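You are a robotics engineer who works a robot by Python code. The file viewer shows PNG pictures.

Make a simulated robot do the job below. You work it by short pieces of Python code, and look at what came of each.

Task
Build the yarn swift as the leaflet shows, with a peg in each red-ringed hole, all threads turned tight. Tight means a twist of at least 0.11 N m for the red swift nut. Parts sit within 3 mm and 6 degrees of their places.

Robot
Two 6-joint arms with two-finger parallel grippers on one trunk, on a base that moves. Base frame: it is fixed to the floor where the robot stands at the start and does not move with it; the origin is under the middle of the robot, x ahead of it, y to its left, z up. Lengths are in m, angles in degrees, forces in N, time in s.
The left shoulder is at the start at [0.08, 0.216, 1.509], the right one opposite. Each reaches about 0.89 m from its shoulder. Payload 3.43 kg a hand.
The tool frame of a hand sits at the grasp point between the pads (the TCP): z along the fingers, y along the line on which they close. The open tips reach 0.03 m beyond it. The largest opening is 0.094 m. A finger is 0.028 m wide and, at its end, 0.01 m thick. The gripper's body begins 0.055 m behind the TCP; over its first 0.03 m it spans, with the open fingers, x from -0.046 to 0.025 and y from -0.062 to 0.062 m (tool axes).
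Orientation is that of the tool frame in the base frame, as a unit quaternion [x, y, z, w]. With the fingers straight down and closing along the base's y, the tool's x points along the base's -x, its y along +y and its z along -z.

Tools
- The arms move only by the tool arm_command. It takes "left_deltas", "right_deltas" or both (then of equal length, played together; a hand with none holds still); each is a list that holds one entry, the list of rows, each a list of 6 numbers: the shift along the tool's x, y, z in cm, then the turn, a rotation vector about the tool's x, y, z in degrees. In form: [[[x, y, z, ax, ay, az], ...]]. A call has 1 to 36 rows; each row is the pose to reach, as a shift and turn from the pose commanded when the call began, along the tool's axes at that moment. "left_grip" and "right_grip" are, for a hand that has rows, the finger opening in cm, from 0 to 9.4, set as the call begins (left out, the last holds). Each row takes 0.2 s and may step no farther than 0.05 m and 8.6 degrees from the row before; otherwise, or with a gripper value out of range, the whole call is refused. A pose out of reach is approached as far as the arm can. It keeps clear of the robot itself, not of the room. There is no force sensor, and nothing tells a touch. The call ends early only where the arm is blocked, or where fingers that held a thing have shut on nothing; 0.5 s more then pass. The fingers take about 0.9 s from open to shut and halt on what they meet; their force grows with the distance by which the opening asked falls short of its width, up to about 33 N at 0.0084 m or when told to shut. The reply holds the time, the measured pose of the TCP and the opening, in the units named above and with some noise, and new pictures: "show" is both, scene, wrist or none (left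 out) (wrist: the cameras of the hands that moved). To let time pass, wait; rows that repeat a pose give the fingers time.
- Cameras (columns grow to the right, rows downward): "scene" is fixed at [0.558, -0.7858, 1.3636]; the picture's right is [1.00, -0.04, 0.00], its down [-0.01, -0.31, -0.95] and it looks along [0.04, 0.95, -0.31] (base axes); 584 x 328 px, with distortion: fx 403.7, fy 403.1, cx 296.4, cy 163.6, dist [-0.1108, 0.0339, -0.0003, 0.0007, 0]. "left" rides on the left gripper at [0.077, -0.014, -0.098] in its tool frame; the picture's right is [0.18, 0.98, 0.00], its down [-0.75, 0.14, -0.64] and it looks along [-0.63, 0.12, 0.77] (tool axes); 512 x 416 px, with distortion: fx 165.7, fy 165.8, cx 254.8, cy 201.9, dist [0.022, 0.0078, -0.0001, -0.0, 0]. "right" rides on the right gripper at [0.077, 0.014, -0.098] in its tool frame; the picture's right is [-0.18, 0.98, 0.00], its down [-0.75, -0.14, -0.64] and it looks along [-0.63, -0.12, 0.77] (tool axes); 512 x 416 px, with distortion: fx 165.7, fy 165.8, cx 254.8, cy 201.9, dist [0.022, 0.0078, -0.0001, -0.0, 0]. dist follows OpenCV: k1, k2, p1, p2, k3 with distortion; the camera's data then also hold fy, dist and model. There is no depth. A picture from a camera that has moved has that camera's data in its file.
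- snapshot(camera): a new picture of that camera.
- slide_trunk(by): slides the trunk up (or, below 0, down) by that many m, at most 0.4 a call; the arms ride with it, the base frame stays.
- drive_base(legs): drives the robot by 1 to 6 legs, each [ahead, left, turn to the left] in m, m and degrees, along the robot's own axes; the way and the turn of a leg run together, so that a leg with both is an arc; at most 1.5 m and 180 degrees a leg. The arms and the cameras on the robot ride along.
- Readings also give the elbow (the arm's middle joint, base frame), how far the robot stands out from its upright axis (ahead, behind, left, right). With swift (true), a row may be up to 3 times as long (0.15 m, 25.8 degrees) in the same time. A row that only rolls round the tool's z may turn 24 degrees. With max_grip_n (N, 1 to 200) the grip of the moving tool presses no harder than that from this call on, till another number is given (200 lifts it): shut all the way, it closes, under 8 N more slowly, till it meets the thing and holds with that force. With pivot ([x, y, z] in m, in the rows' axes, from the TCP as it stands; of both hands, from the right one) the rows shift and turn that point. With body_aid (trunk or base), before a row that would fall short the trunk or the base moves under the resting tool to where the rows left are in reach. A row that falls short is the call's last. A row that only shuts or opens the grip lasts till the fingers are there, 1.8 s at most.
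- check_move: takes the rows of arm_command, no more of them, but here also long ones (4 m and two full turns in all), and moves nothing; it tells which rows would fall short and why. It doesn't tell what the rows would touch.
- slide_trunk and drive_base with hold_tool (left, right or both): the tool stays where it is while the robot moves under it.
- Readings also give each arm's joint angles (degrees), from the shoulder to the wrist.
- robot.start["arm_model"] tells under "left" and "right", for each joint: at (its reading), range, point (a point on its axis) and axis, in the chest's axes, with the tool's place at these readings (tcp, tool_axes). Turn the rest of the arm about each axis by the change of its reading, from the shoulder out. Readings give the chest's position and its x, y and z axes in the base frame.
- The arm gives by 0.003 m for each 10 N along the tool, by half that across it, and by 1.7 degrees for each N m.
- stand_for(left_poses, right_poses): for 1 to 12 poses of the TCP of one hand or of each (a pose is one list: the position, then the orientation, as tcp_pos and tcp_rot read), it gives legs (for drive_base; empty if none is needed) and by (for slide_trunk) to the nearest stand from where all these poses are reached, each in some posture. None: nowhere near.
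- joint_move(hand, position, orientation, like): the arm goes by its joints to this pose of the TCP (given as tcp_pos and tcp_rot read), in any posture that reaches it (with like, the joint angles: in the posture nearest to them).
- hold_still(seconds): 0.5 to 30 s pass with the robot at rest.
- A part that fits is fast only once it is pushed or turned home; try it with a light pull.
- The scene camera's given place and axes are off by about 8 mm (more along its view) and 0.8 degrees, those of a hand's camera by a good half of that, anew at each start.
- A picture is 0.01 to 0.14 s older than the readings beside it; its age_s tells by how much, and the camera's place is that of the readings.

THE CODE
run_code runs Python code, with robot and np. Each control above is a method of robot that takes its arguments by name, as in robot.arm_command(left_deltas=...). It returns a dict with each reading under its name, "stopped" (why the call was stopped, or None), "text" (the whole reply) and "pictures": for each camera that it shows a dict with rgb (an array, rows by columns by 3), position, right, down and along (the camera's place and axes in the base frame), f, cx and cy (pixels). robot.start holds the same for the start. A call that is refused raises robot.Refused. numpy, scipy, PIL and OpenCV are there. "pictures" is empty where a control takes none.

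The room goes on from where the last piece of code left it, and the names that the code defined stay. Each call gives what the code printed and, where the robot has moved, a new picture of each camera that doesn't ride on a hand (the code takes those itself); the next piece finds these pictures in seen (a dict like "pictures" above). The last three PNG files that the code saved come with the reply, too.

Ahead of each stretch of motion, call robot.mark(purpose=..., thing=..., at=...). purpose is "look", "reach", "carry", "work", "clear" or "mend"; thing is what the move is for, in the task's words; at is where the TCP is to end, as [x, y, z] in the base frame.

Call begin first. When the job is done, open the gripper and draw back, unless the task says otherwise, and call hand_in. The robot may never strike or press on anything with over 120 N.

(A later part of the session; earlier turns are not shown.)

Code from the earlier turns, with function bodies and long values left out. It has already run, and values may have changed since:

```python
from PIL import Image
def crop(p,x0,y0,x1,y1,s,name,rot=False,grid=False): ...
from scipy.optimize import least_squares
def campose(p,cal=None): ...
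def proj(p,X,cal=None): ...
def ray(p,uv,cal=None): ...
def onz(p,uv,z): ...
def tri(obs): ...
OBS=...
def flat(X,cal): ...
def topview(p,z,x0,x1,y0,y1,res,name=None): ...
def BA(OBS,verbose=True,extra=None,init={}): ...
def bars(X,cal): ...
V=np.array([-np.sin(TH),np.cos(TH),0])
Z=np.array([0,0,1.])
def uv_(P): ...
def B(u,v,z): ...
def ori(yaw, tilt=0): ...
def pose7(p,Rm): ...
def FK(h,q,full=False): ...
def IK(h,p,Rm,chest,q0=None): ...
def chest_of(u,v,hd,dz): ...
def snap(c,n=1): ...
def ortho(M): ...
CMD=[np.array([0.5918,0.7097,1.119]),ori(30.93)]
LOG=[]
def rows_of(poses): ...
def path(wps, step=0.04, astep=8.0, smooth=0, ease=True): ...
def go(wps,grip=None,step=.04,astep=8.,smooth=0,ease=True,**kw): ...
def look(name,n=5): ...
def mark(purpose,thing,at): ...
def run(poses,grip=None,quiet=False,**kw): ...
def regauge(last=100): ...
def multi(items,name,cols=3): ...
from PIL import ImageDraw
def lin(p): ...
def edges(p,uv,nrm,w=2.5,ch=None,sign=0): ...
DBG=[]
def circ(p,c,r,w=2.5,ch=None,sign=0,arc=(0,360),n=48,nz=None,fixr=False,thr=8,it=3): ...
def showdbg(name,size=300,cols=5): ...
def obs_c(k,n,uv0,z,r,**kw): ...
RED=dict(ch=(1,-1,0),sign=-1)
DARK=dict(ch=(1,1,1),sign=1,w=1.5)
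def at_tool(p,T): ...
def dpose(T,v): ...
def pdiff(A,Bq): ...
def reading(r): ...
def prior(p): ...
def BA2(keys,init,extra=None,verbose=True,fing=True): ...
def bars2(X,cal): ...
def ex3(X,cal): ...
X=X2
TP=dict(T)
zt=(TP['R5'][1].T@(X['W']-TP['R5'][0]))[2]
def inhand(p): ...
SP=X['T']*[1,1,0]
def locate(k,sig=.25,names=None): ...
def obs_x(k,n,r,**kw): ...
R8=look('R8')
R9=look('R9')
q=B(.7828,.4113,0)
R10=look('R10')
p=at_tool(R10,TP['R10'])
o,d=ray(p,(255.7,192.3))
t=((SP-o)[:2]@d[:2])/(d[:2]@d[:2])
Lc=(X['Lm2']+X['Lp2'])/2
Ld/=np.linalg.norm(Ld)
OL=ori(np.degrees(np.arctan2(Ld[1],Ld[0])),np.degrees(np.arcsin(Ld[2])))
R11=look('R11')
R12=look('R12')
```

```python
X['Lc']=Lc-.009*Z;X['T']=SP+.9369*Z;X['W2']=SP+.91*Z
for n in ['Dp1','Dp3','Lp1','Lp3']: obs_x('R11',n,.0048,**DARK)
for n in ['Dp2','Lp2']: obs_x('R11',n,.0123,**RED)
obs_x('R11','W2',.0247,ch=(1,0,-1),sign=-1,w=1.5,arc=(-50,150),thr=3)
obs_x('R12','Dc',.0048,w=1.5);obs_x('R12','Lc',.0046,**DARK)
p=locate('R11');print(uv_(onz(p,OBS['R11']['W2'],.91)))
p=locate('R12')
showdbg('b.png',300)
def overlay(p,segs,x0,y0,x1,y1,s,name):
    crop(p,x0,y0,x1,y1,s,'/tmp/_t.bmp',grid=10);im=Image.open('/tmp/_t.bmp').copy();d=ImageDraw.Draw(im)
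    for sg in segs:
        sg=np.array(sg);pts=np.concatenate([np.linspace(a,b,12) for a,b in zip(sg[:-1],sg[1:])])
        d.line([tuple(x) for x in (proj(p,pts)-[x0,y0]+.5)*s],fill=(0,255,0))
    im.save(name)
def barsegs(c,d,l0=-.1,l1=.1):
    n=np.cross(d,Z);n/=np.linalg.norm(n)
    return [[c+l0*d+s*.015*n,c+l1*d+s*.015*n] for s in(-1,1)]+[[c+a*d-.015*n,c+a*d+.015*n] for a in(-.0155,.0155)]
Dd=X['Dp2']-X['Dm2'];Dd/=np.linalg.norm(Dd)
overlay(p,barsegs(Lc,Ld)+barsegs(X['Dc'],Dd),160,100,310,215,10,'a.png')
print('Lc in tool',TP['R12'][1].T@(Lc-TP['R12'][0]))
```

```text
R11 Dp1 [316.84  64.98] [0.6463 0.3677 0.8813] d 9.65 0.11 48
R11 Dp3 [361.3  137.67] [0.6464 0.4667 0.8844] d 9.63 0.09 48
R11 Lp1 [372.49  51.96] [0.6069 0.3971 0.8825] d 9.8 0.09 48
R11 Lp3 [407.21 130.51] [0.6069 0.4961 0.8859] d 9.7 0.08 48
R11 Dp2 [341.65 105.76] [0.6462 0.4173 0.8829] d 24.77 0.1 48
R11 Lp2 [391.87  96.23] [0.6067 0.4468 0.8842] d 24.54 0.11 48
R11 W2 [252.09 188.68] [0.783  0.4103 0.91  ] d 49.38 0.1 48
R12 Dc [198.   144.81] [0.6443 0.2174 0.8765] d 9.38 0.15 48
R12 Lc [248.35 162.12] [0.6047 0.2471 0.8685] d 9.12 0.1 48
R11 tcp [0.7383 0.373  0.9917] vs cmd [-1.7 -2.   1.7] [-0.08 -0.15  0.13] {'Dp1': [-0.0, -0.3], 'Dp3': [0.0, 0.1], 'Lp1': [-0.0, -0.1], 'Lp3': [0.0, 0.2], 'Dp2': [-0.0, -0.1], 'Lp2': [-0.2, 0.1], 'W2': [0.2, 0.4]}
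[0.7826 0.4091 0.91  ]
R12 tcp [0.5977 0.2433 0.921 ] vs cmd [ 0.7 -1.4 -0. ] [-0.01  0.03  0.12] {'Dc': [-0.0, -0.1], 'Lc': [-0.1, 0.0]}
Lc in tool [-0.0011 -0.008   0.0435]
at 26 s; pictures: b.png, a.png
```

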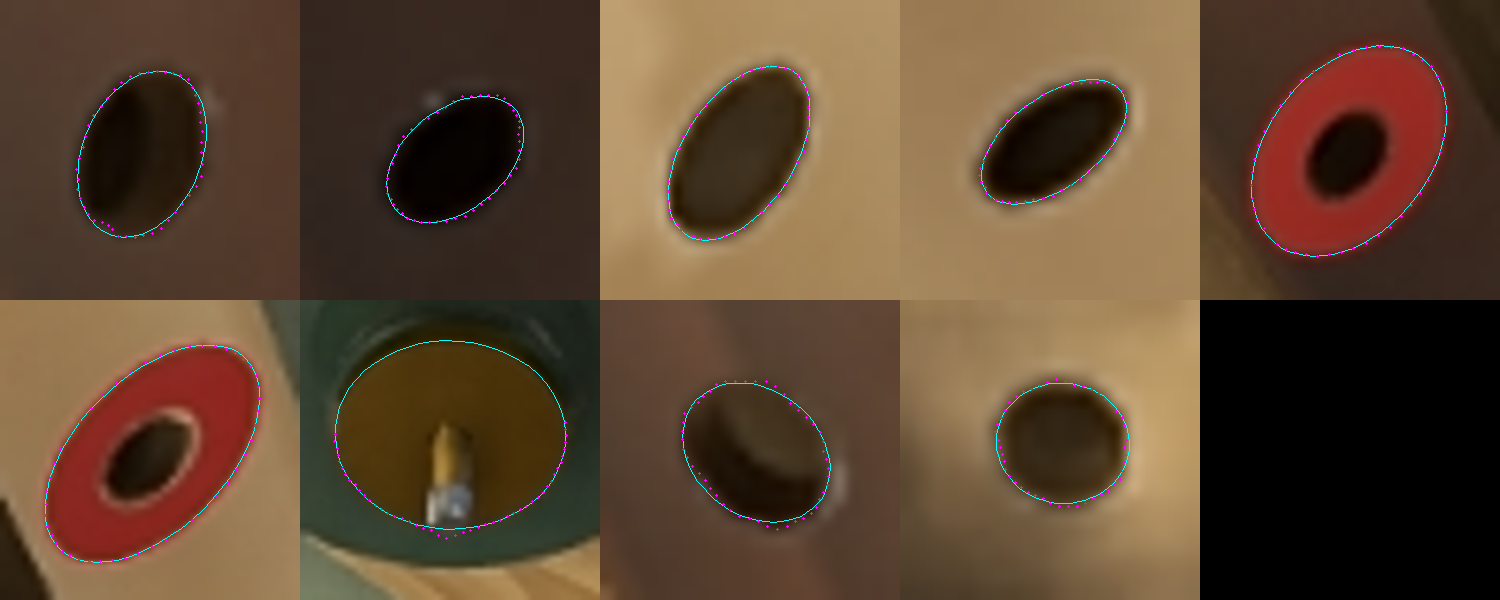

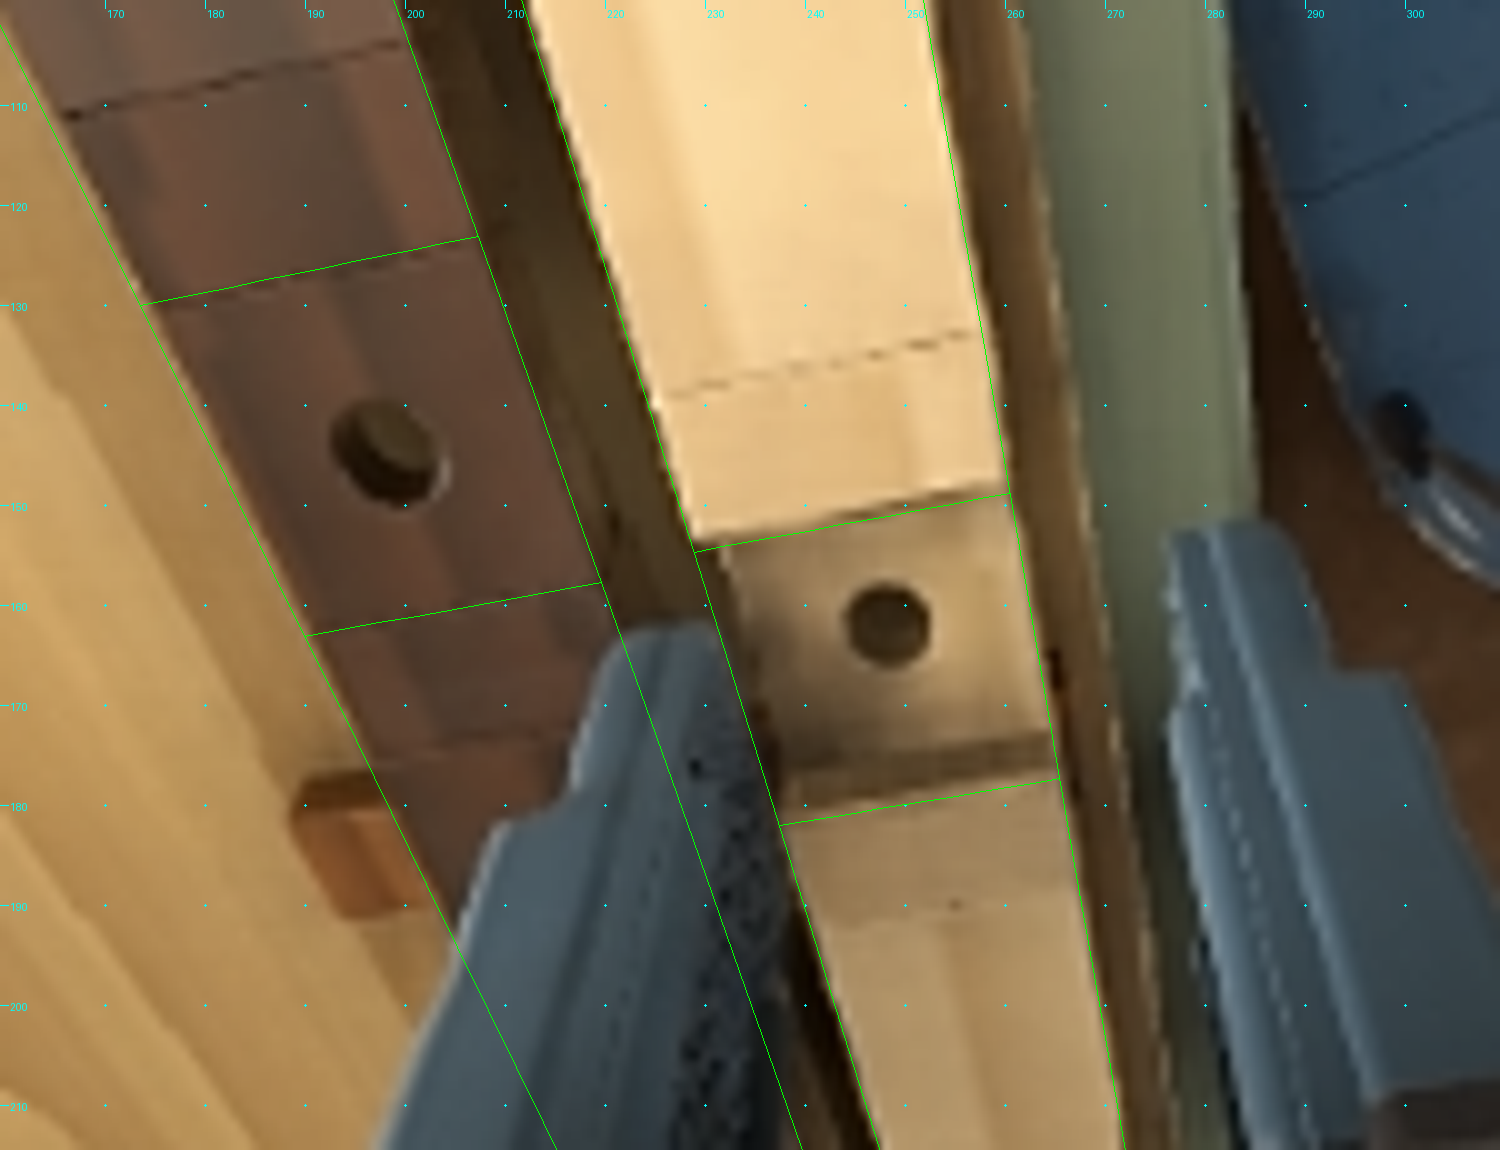

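```python
P0,Q0=CMD[0].copy(),CMD[1].copy()
rel=lambda x,y,z:(P0+Q0@np.array([x,y,z])/1000,Q0)
ps=[rel(-.9,0,7),rel(-.9,0,14),rel(-.9,0,18),rel(-.9,-.5,19.5),rel(-.9,-3,19.5),rel(-.9,-6.5,19.5),rel(-.9,-10,20),rel(-4,-10,23),rel(-14,-9,27),rel(-22,-8,28.5),rel(-25,-8,28.5)]
mark('reach','light bar',ps[-1][0])
run(ps)
R13=look('R13')
obs_x('R13','Lc',.0046,**DARK);DBG.clear();p=locate('R13')
print('Lc in tool',TP['R13'][1].T@(Lc-TP['R13'][0]))
overlay(p,barsegs(Lc,Ld)+barsegs(X['Dc'],Dd),120,20,350,225,6,'a.png')
```

```text
t 28.5 cmd uvz [0.605  0.2706 0.8934] err mm uvz [ 2.5 -1.   0.7] rot [-0.2  -0.01  0.09] w 0.0385 q [-9.9, -15.2, 0.0, 103.0, 1.7, -87.1, -66.5] chz 1.5089
R13 cam-implied err [ 0.7 -0.2  1.7] [-0.06  0.02  0.13]
R13 Lc [252.77 147.04] [0.6039 0.2464 0.8685] d 9.28 0.09 48
R13 tcp [0.6076 0.2698 0.8941] vs cmd [ 2.6 -0.8  0.7] [-0.09 -0.    0.08] {'Lc': [-0.1, -0.0]}
Lc in tool [0.0244 0.002  0.0158]
at 29 s; pictures: scene, a.png
```

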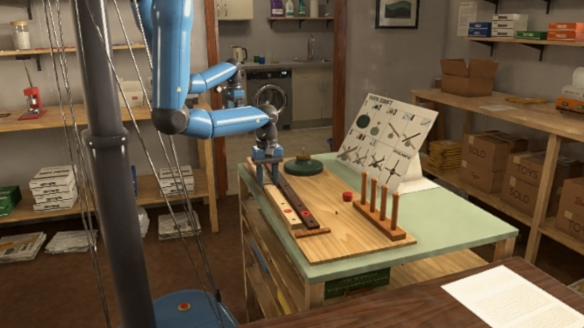

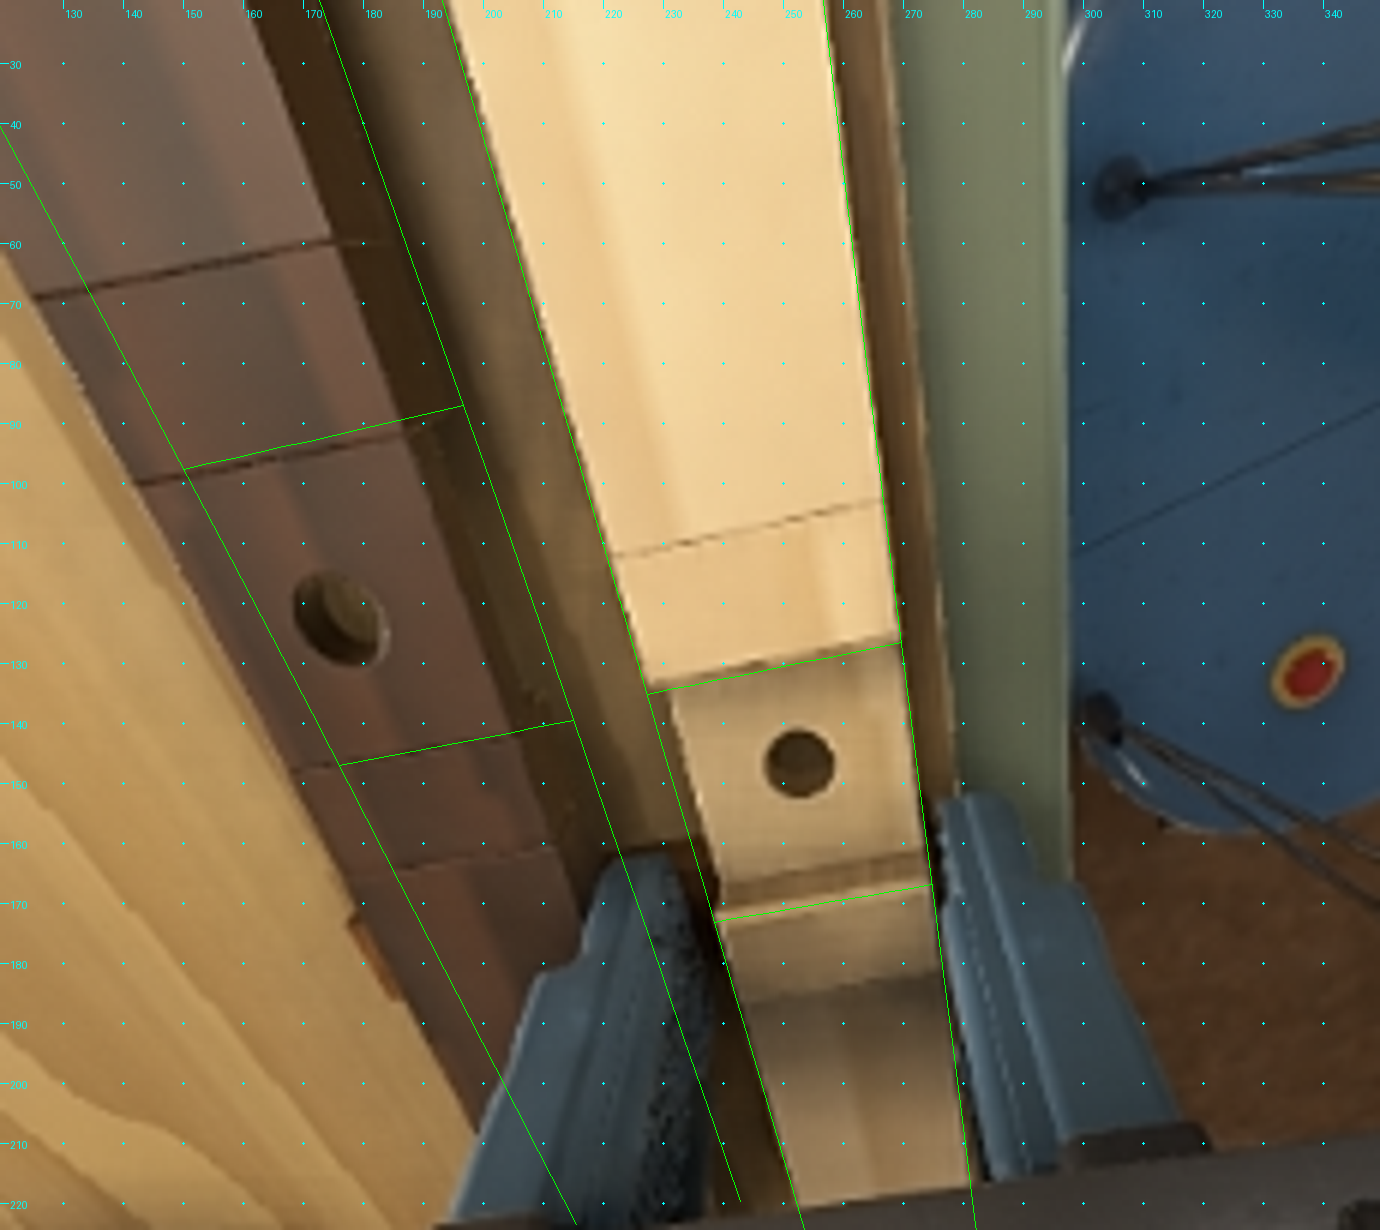

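```python
g=rel(-25,-6.3,29.2)
run([g],grip=0,max_grip_n=200);LOG[-1]['free']=False
R14=look('R14');R14['free']=False
print(circ(inhand(R14),(.0244,0,.0243),.0046,**DARK))
O1=ori(149);q=SP-O1@np.array([.0244,0,0])
mark('carry','light bar',q+.944*Z)
go([(g[0]+.004*Z,g[1],.003),(g[0]+.04*Z,g[1],.018),(B(.65,.30,1.0),ori(115,0),.035),(q+1.005*Z,O1,.04),(q+.983*Z,O1,.015)],smooth=1,astep=7)
LOG[-1]['free']=False
R15=look('R15');S2=snap('scene',6)
crop(R15,0,0,512,300,3,'a.png',grid=20);crop(S2,220,90,440,240,7,'b.png',grid=10)
```

```text
t 29.2 cmd uvz [0.6033 0.2707 0.8927] err mm uvz [ 1.6 -0.2  0. ] rot [-0.2  -0.01  0.09] w 0.0299 q [-10.0, -15.4, 0.0, 103.0, 1.7, -86.8, -66.4] chz 1.5089
R14 cam-implied err [-0.1 -0.6  1.3] [-0.1  -0.03  0.08]
(array([250.2882, 148.7089]), array([ 0.024 , -0.0001,  0.0243]), np.float64(0.00461208592473257), 0.09956597139212763, 48)
t 32.4 cmd uvz [0.7665 0.4279 0.983 ] err mm uvz [ 0.1 -1.1 -0.3] rot [-0.04  0.16 -0.07] w 0.0299 q [-20.0, 19.9, 0.0, 78.3, 0.1, -98.2, -98.0] chz 1.5089
R15 cam-implied err [ 0.  -0.8  0.5] [ 0.18  0.11 -0.05]
at 32 s; pictures: scene, a.png, b.png
```

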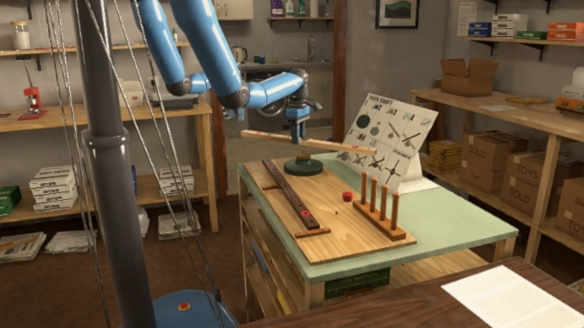

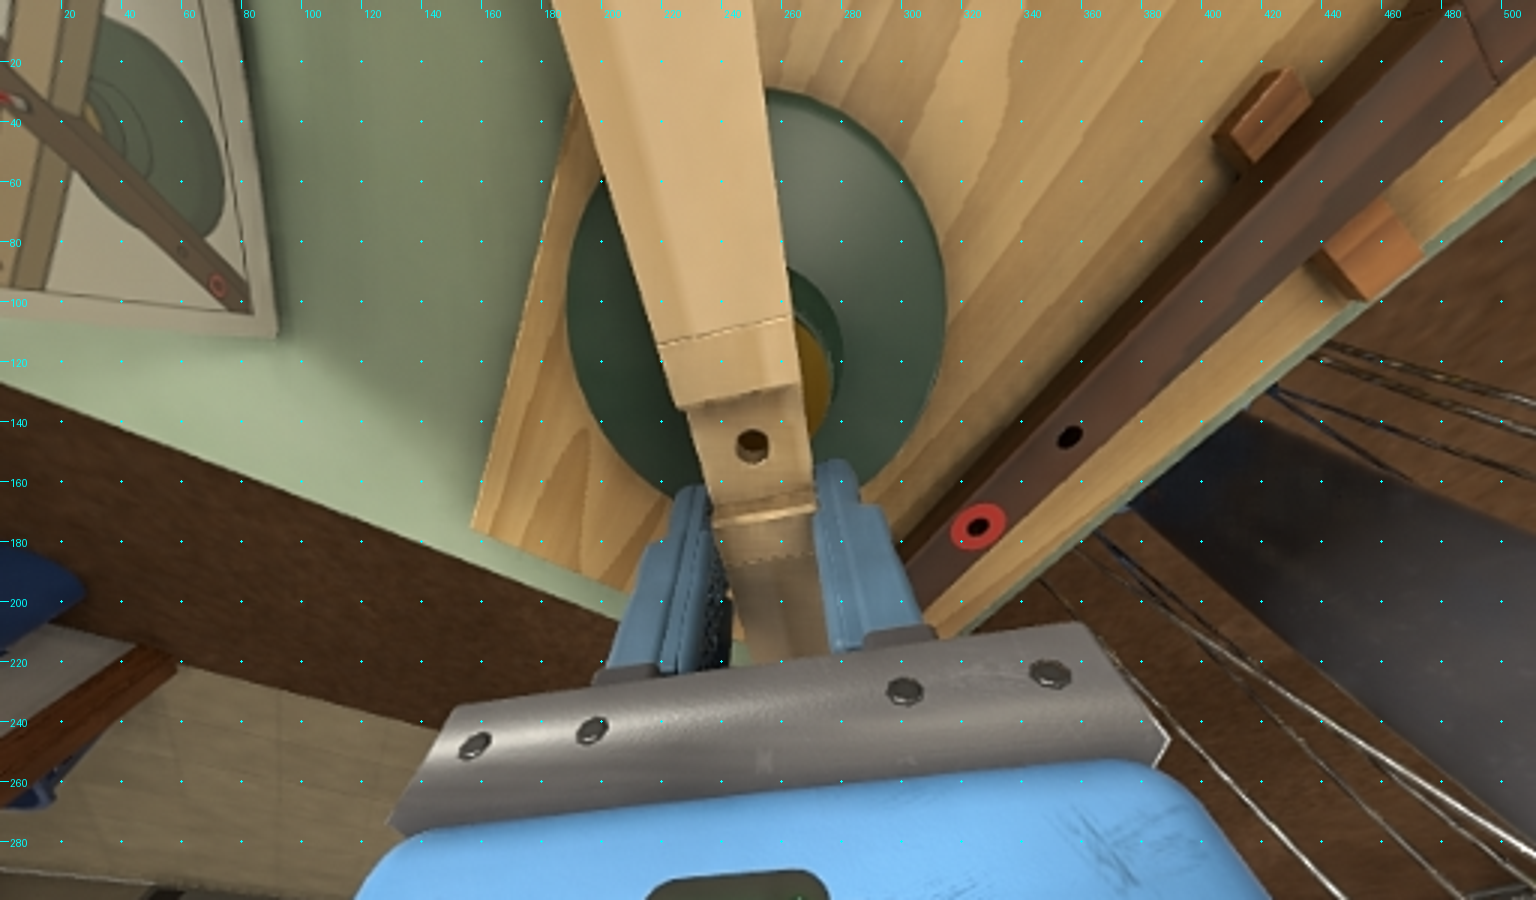

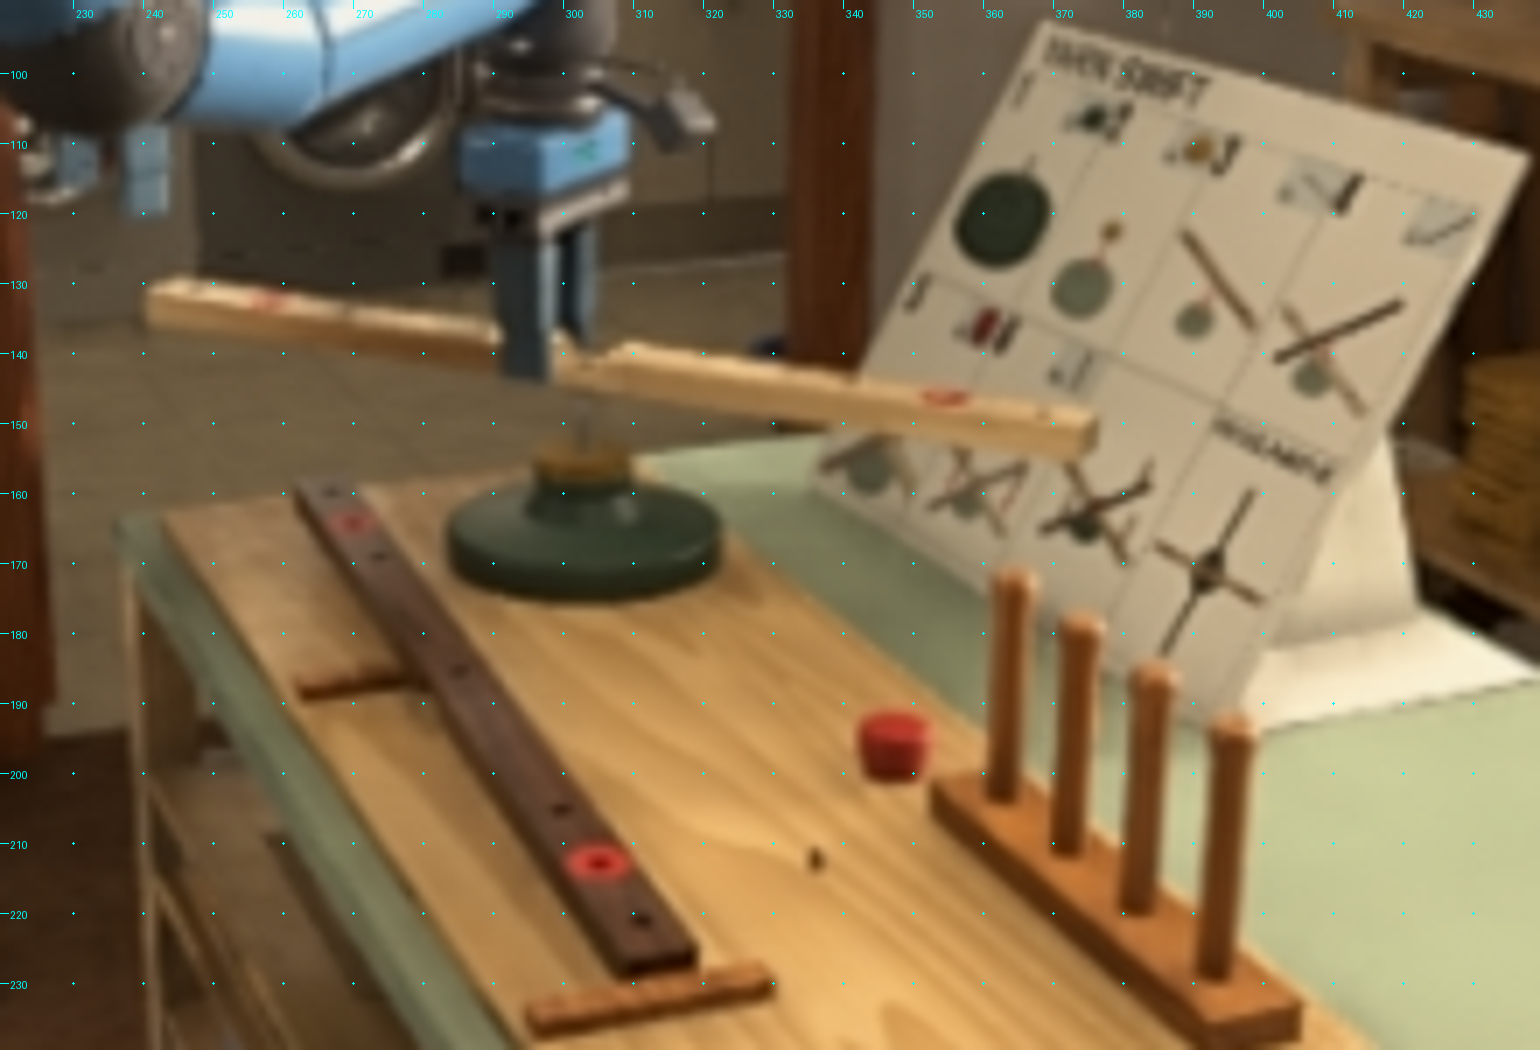

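```python
DBG.clear()
o=circ(inhand(R15),(.024,0,.0243),.0046,**DARK);print(o);HL=o[1]
obs_x('R15','BT',.0739,arc=[(20,60),(205,245)],ch=(1,0,0),sign=1)
obs_x('R15','W2',.0247,arc=[(185,270)],ch=(1,0,-1),sign=-1,fixr=True,w=2)
showdbg('b.png',380)
multi([(R15,147,165,167,185,20),(R15,240,139,260,159,20),(R15,400,18,440,58,10)],'c.png')
OBS['R15']['bc3']=(156.3,175.7)
p=locate('R15');Tt=TP['R15'];print('hole-spindle mm',uv_(Tt[0]+Tt[1]@(HL+[0,0,.009])-X['T'])*1e3)
c=Tt[0]+Tt[1]@(HL-[0,0,.009]);d=-Tt[1][:,0]
print(proj(S2,[c+.2*d,c-.2*d]))
overlay(p,barsegs(c,d),160,0,330,225,6,'a.png')
```

```text
(array([250.3361, 148.5469]), array([ 0.0241, -0.    ,  0.0243]), np.float64(0.004585100180212688), 0.11203139589739311, 48)
R15 BT [251.91 120.01] [0.7814 0.4108 0.8696] d 147.89 0.1 48
R15 W2 [251.87 130.48] [0.7813 0.4102 0.91  ] d 49.4 0.07 48
R15 tcp [0.768  0.4265 0.9833] vs cmd [ 1.5 -1.3  0.3] [ 0.02  0.07 -0.09] {'BT': [0.3, -0.2], 'W2': [-0.1, 0.2], 'bc3': [-0.3, -0.2]}
hole-spindle mm [ 1.2751 -1.0953 13.0645]
[[257.7917 132.6699]
 [354.672  145.8805]]
at 32 s; pictures: b.png, c.png, a.png
```

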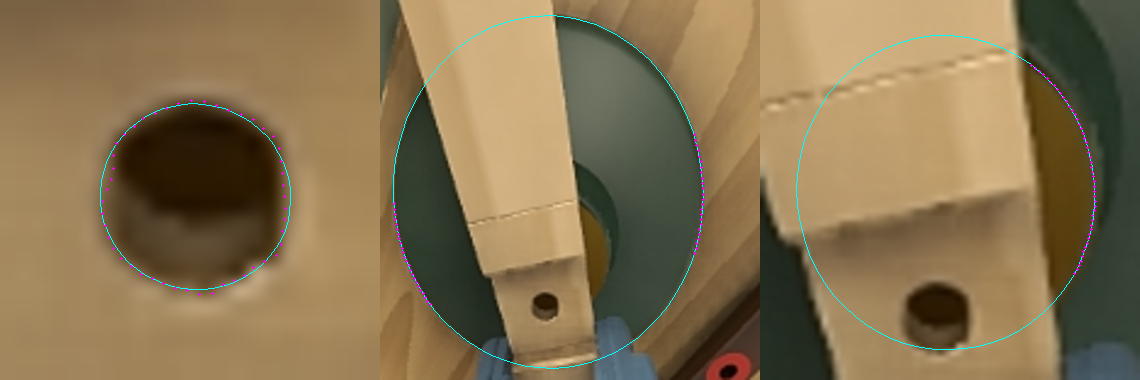

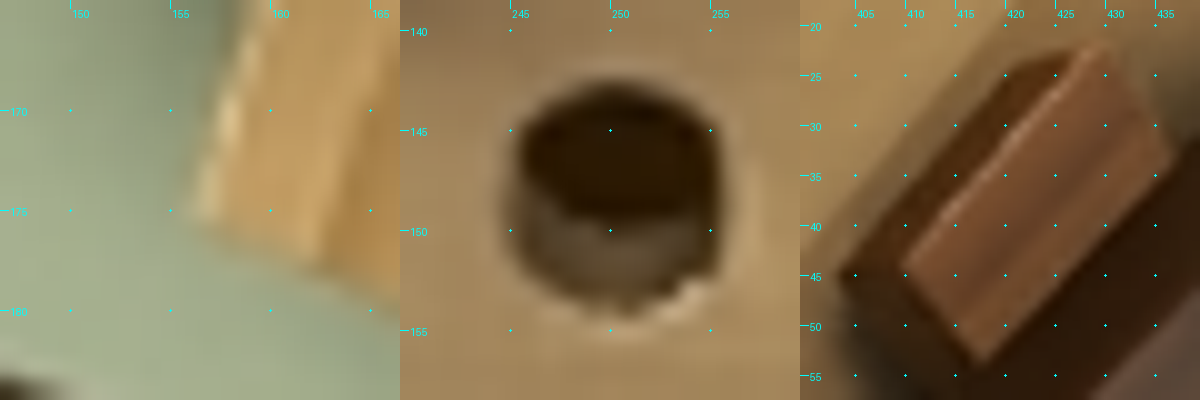

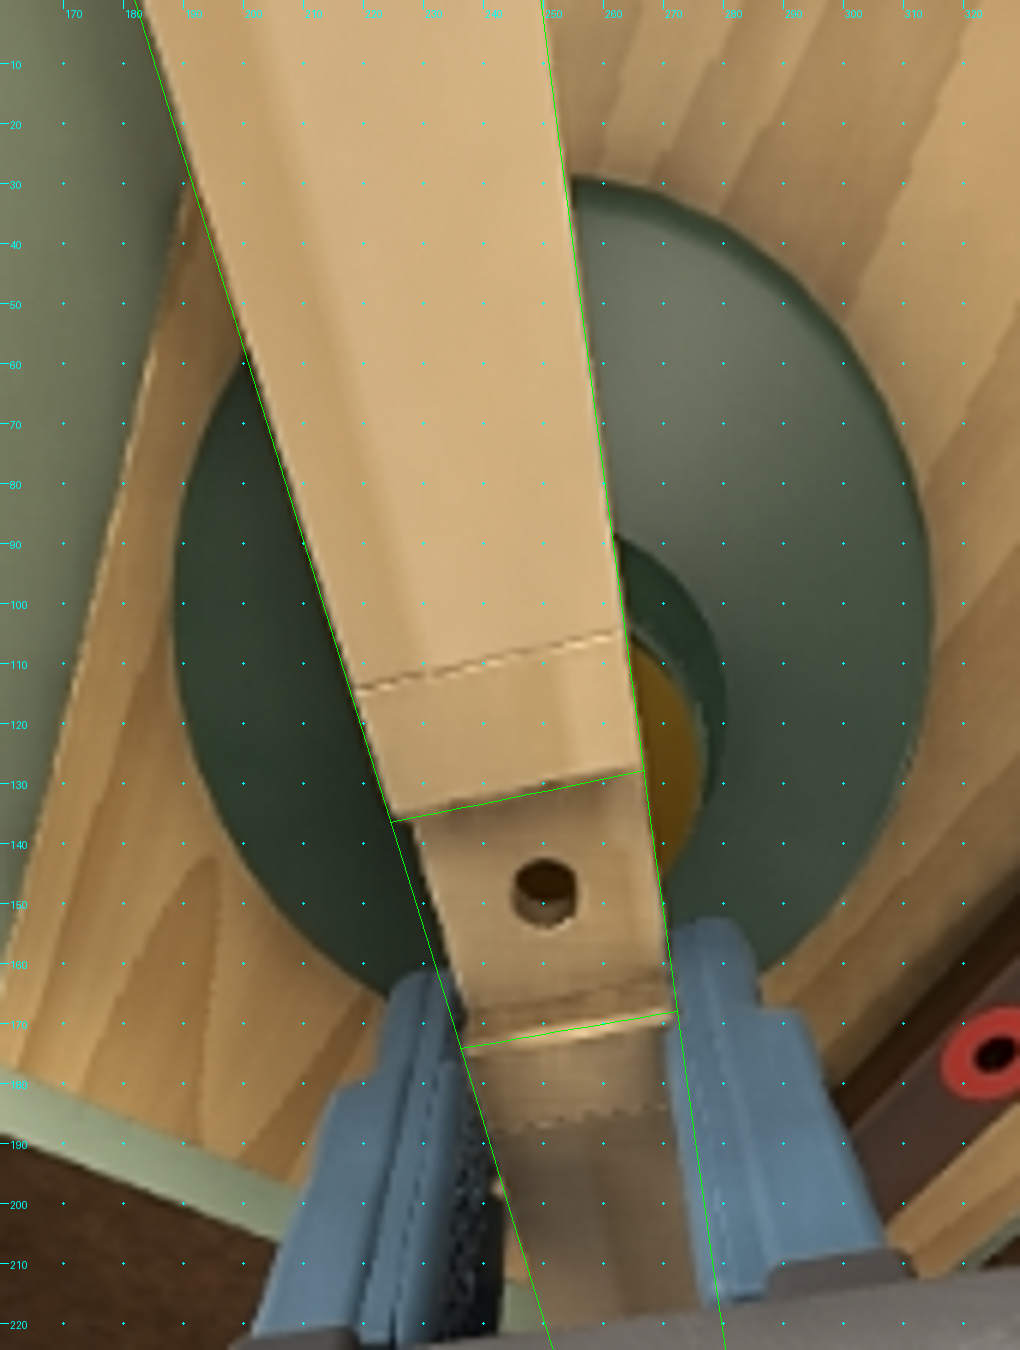

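```python
q=CMD[0]*[1,1,0]+B(-.0009,.0007,0)
run([(q+z*Z,O1) for z in (.978,.974,.971,.9685,.966,.964)]);LOG[-1]['free']=False
R16=look('R16');R16['free']=False
obs_x('R16','BT',.0739,arc=[(15,55),(210,250)],ch=(1,0,0),sign=1)
obs_x('R16','W2',.0247,arc=[(185,270)],ch=(1,0,-1),sign=-1,fixr=True,w=2);DBG.clear()
p=locate('R16');Tt=TP['R16'];print('hole-spindle mm',uv_(Tt[0]+Tt[1]@(HL+[0,0,.009])-X['T'])*1e3)
multi([(R16,220,118,280,178,12),(R16,160,30,340,210,4)],'a.png')
```

```text
t 33.9 cmd uvz [0.7656 0.4286 0.964 ] err mm uvz [ 1.  -0.6  1.3] rot [-0.04  0.16 -0.07] w 0.0299 q [-20.2, 19.8, 0.0, 75.0, 0.1, -94.9, -97.8] chz 1.5089
R16 cam-implied err [2.4 0.  0.7] [ 0.13  0.18 -0.13]
R16 BT [251.47 123.54] [0.7828 0.4111 0.8696] d 148.24 0.1 48
R16 W2 [251.56 135.82] [0.7825 0.4105 0.91  ] d 49.4 0.09 48
R16 tcp [0.7675 0.4273 0.9649] vs cmd [ 1.9 -1.2  0.9] [ 0.02  0.18 -0.1 ] {'BT': [0.3, -0.2], 'W2': [-0.2, 0.1]}
hole-spindle mm [ 0.6382 -0.3027 -5.366 ]
at 34 s; pictures: scene, a.png
```

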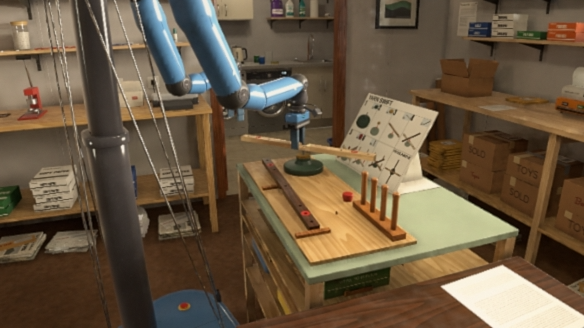

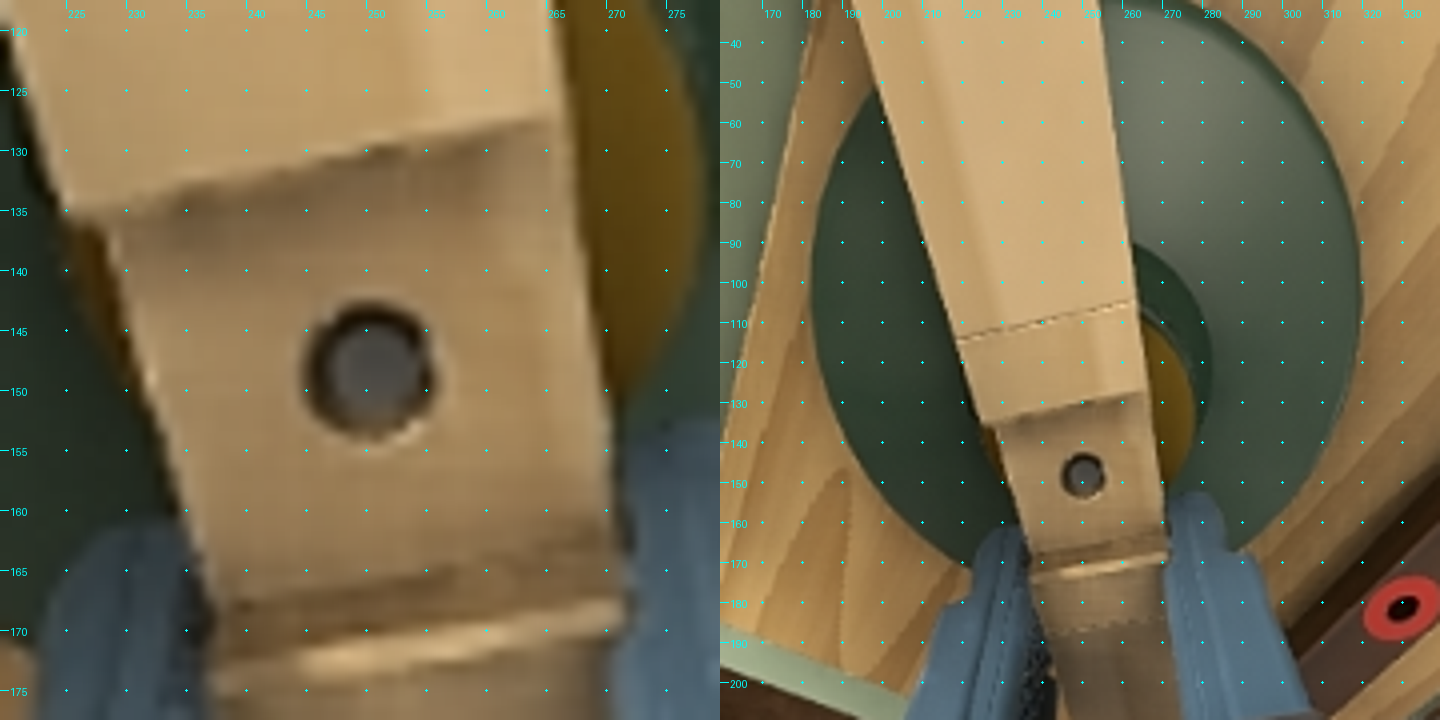

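```python
q=q+B(-.0003,0,0)
run([(q+z*Z,O1) for z in (.958,.951,.946,.943,.941)]);LOG[-1]['free']=False
R17=look('R17');R17['free']=False
obs_x('R17','BT',.0739,arc=[(15,55),(210,250)],ch=(1,0,0),sign=1)
obs_x('R17','W2',.0247,arc=[(185,270)],ch=(1,0,-1),sign=-1,fixr=True,w=2);DBG.clear()
p=locate('R17');Tt=TP['R17'];print('underside-washer mm',uv_(Tt[0]+Tt[1]@(HL+[0,0,.009])-X['W2'])*1e3)
S3=snap('scene',6)
multi([(R17,220,123,280,183,12),(S3,273,125,333,185,12)],'a.png')
```

```text
t 35.0 cmd uvz [0.7653 0.4286 0.941 ] err mm uvz [ 1.9 -0.1  1.5] rot [-0.22 -0.13 -0.21] w 0.0299 q [-20.3, 20.1, 0.0, 70.7, -0.2, -90.8, -97.6] chz 1.5074
R17 cam-implied err [ 1.4 -0.9  2.4] [-0.05 -0.1  -0.02]
R17 BT [251.35 129.25] [0.783  0.4101 0.8696] d 147.47 0.1 48
R17 W2 [251.15 144.09] [0.7827 0.4096 0.91  ] d 49.4 0.1 44
R17 tcp [0.7669 0.4279 0.9431] vs cmd [ 1.6 -0.6  2.1] [-0.16 -0.1  -0.12] {'BT': [0.3, -0.1], 'W2': [-0.2, 0.1]}
underside-washer mm [ 0.2571  0.2044 -0.1277]
at 35 s; pictures: scene, a.png
```

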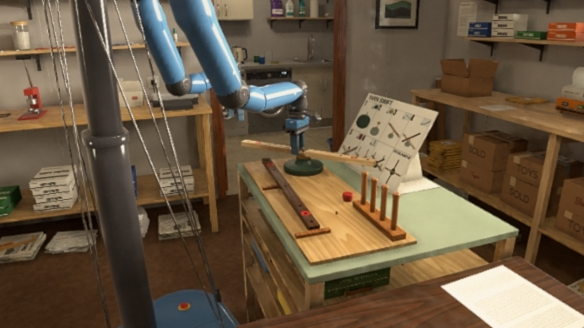

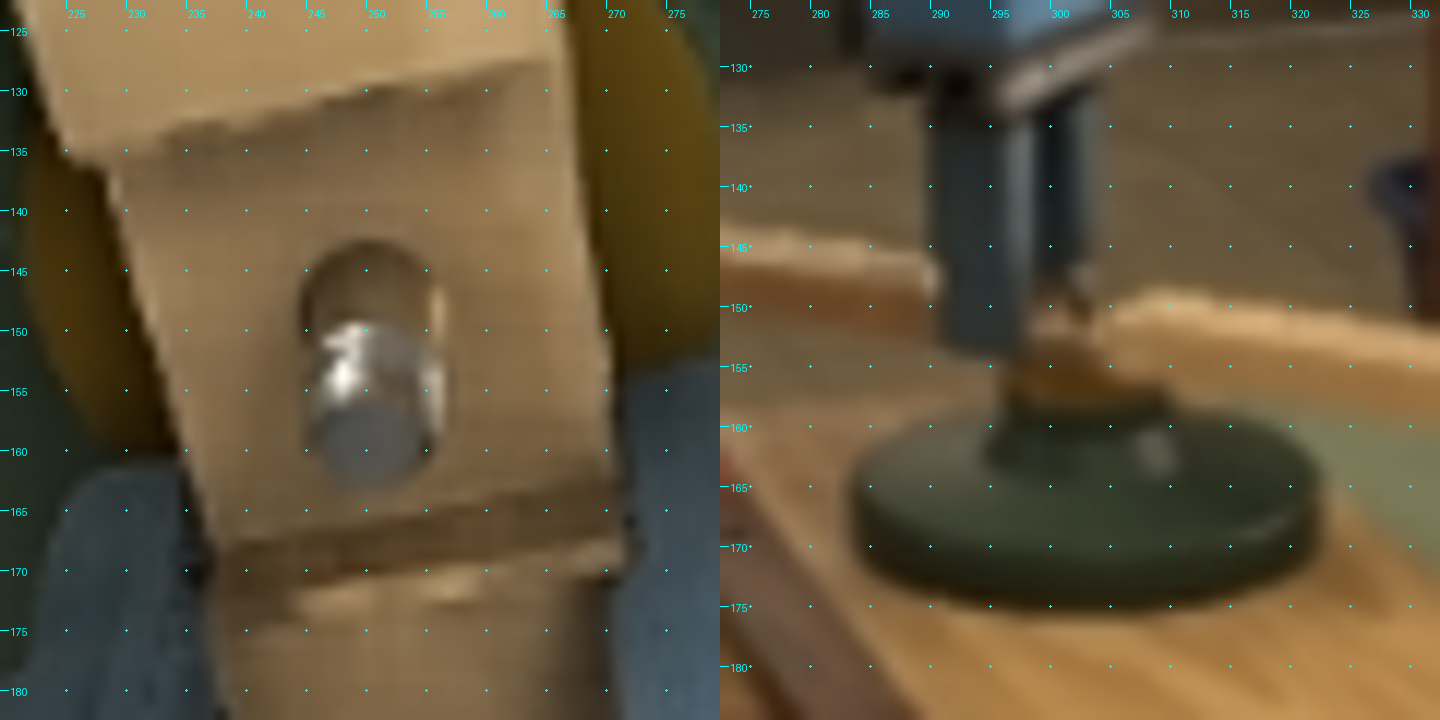

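```python
o,d=ray(inhand(R17),(250.3,159.6));t=(HL[0]-o[0])/d[0];print('tip above notch floor',HL[2]-(o+t*d)[2])
p=at_tool(R15,TP['R15'])
a=circ(p,onz(p,(356.3,145),.8813),.0048,**DARK)[1];b=circ(p,onz(p,(325.7,175),.8829),.0123,**RED)[1]
p=at_tool(R13,TP['R13']);c=circ(p,onz(p,(176,122.5),.8765),.0047,w=1.5)[1];DBG.clear()
print(uv_(a),uv_(b),uv_(c));Dc=c;Dd=(b-c)/np.linalg.norm(b-c);print(uv_(Dd))
OD=ori(np.degrees(np.arctan2(Dd[1],Dd[0])),np.degrees(np.arcsin(Dd[2])))
gD=Dc-OD@np.array([.036,0,.015])
mark('clear','light bar',q+.99*Z)
run([(q+.9428*Z,O1)]*3,grip=4.8);LOG[-1]['free']=False
go([(q+.985*Z,O1,.025),(q+B(-.03,-.05,.995),ori(136))],smooth=.7,ease=False)
R18=look('R18')
mark('reach','dark bar',gD)
go([(gD+B(0,.01,.06),OD),(gD+.022*Z,OD,.025)],smooth=1)
R19=look('R19');S4=snap('scene',6)
crop(R18,0,0,512,300,3,'a.png',grid=20);crop(R19,0,0,512,300,3,'b.png',grid=20)
```

```text
tip above notch floor 0.019488474615069886
[0.657  0.3664 0.8813] [0.6584 0.4162 0.8829] [0.6522 0.2165 0.8765]
[0.0308 0.999  0.032 ]
t 35.7 cmd uvz [0.7653 0.4286 0.9428] err mm uvz [ 1.2  2.  -0.7] rot [-0.25  0.03 -0.21] w 0.0477 q [-20.4, 20.0, 0.0, 70.7, -0.1, -90.8, -97.6] chz 1.5073
t 37.1 cmd uvz [0.7353 0.3786 0.995 ] err mm uvz [1.  1.1 0.7] rot [-0.25  0.06 -0.05] w 0.0477 q [-17.0, 11.4, 0.0, 92.5, -0.2, -104.0, -88.0] chz 1.5081
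R18 cam-implied err [ 0.5 -0.2  1. ] [-0.26  0.08 -0.1 ]
t 39.0 cmd uvz [0.6533 0.2519 0.9146] err mm uvz [-0.2  0.6  1.2] rot [ 0.04 -0.01  0.04] w 0.0477 q [-2.8, -9.7, 0.0, 102.0, 1.7, -91.7, -71.4] chz 1.5081
R19 cam-implied err [-1.6 -0.4  0.8] [ 0.09 -0.07 -0.08]
at 39 s; pictures: scene, a.png, b.png
```

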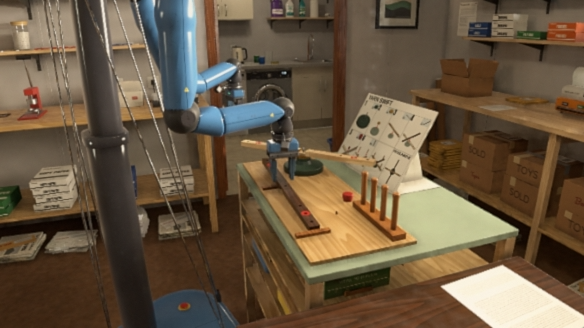

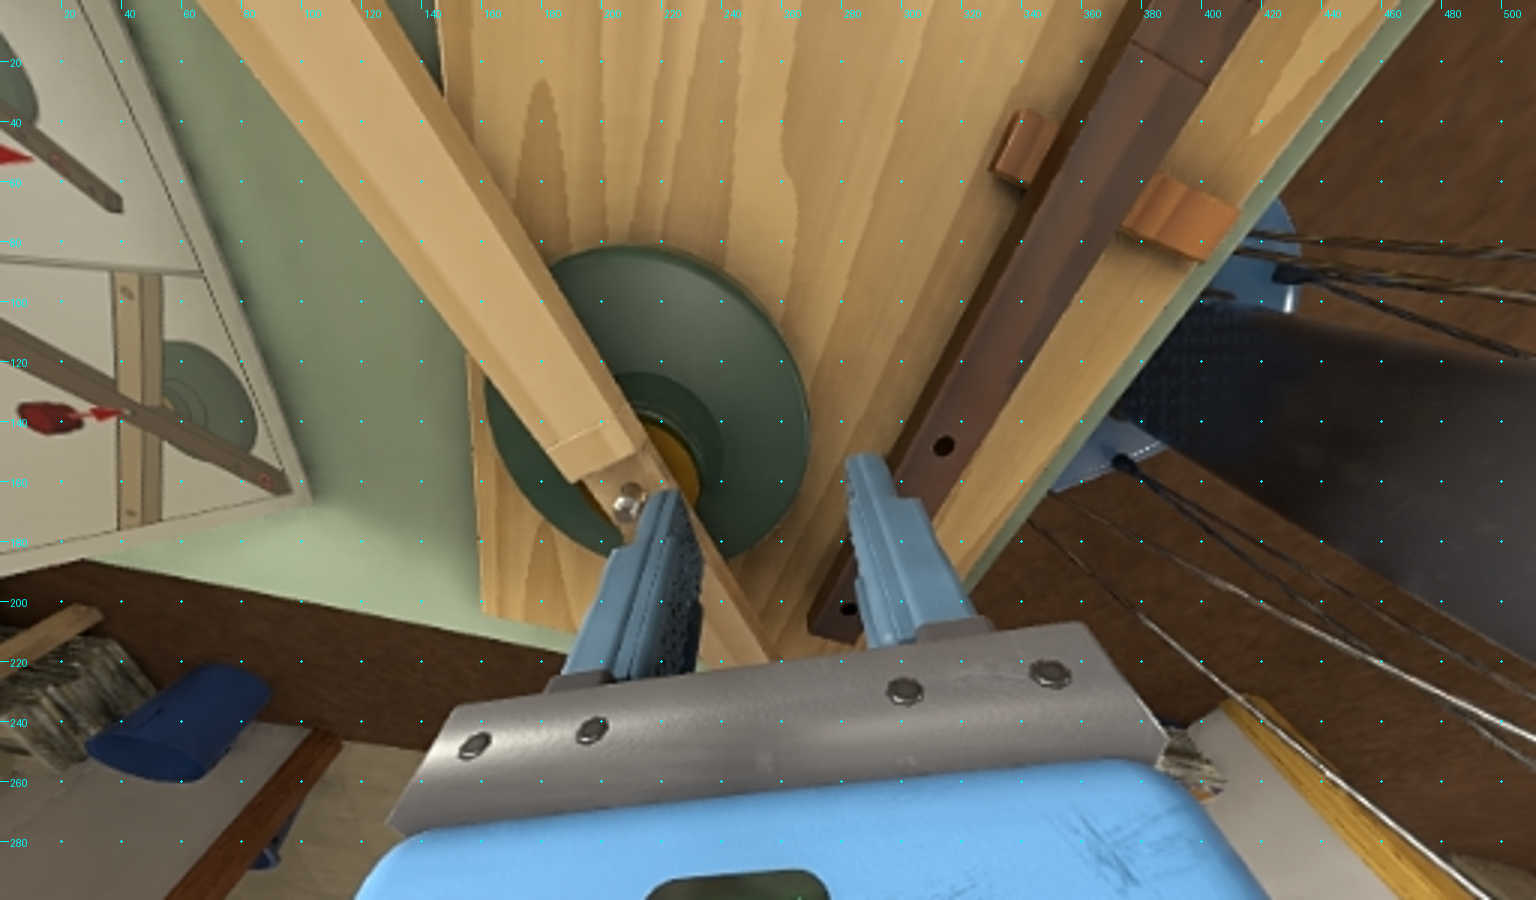

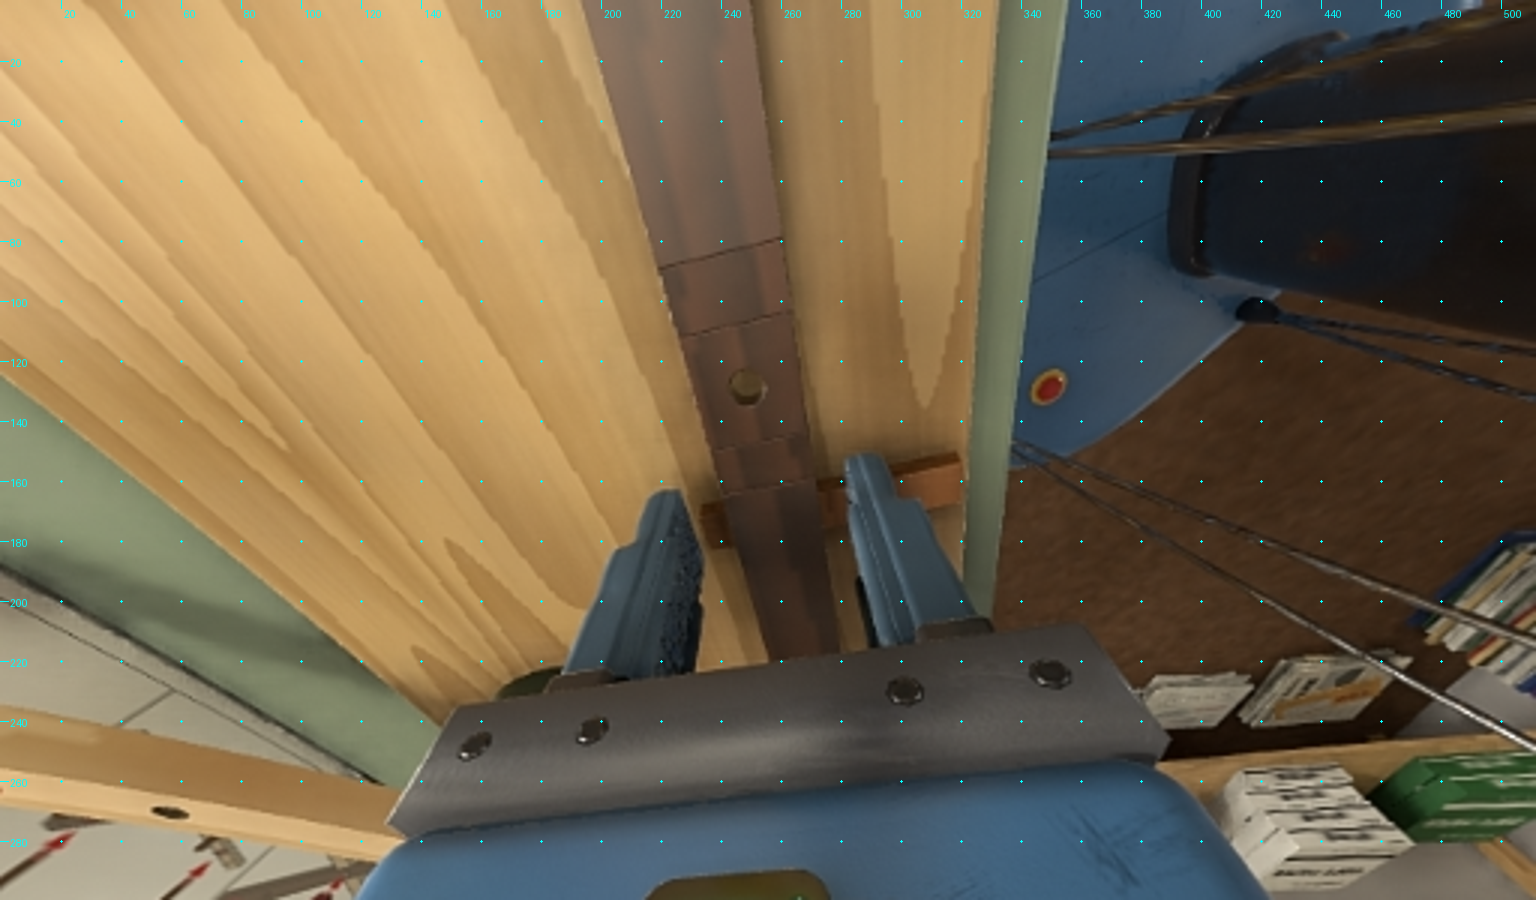

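```python
def line(p,a,b,w=3,n=30,ch=None,sign=0):
    P=np.linspace(a,b,n);d=(b-a)/np.linalg.norm(b-a);uv=proj(p,P);tg=proj(p,P+d*1e-3)-uv;nr=np.c_[tg[:,1],-tg[:,0]];nr/=np.linalg.norm(nr,axis=1)[:,None]
    e,s,ok=edges(p,uv,nr,w,ch,sign);o,dd=ray(p,e[ok]);Q=o+dd*((P[ok,2]-o[2])/dd[:,2])[:,None]
    m=np.cross(Z,d);m/=np.linalg.norm(m);t=(Q-a)@d;y=(Q-a)@m
    s=least_squares(lambda v:v[0]+v[1]*t-y,[0,0],loss='cauchy',f_scale=.0002)
    return round(s.x[0]*1e3,2),round(np.degrees(s.x[1]),2),round(np.median(abs(s.fun))*1e3,2)
X['Dc']=Dc
obs_x('R19','Dc',.0047,w=1.5);p=locate('R19');print('Dc in tool',TP['R19'][1].T@(Dc-TP['R19'][0]))
n=np.cross(Z,Dd)
print([line(p,Dc-.06*Dd+s*.015*n,Dc+.04*Dd+s*.015*n) for s in(-1,1)])
obs_x('R18','BT',.0739,arc=[(20,70),(160,215)],ch=(1,0,0),sign=1);OBS['R18']['T']=(208.5,170)
p=locate('R18',names=['BT']);d=-O1[:,0];n=np.cross(Z,d);c=SP+.928*Z
print('light',[line(p,c-.1*d+s*.015*n,c-.02*d+s*.015*n) for s in(-1,1)],line(p,c-.1*d+.015*n,c+.1*d+.015*n,n=60))
showdbg('b.png')
overlay(p,barsegs(c,d,-.12,.15),60,0,300,225,6,'a.png')
overlay(S4,barsegs(c,d,-.275,.275),230,125,385,180,10,'c.png')
```

```text
R19 Dc [248.3  129.32] [0.6515 0.2186 0.8765] d 8.56 0.11 38
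R19 tcp [0.6536 0.2501 0.9149] vs cmd [ 0.2 -1.8  0.2] [ 0.04 -0.03 -0.01] {'Dc': [-0.1, -0.1]}
Dc in tool [0.0349 0.0003 0.0373]
[(np.float64(0.23), np.float64(0.42), np.float64(0.16)), (np.float64(-0.14), np.float64(0.29), np.float64(0.12))]
R18 BT [217.18 146.78] [0.7822 0.4102 0.8696] d 148.52 0.11 48
R18 tcp [0.7362 0.3785 0.9954] vs cmd [ 0.9 -0.1  0.4] [-0.18  0.04 -0.05] {'BT': [-0.0, -0.1]}
light [(np.float64(0.21), np.float64(-0.2), np.float64(0.05)), (np.float64(-0.0), np.float64(-0.11), np.float64(0.04))] (np.float64(0.08), np.float64(-0.19), np.float64(0.12))
at 39 s; pictures: b.png, a.png, c.png
```

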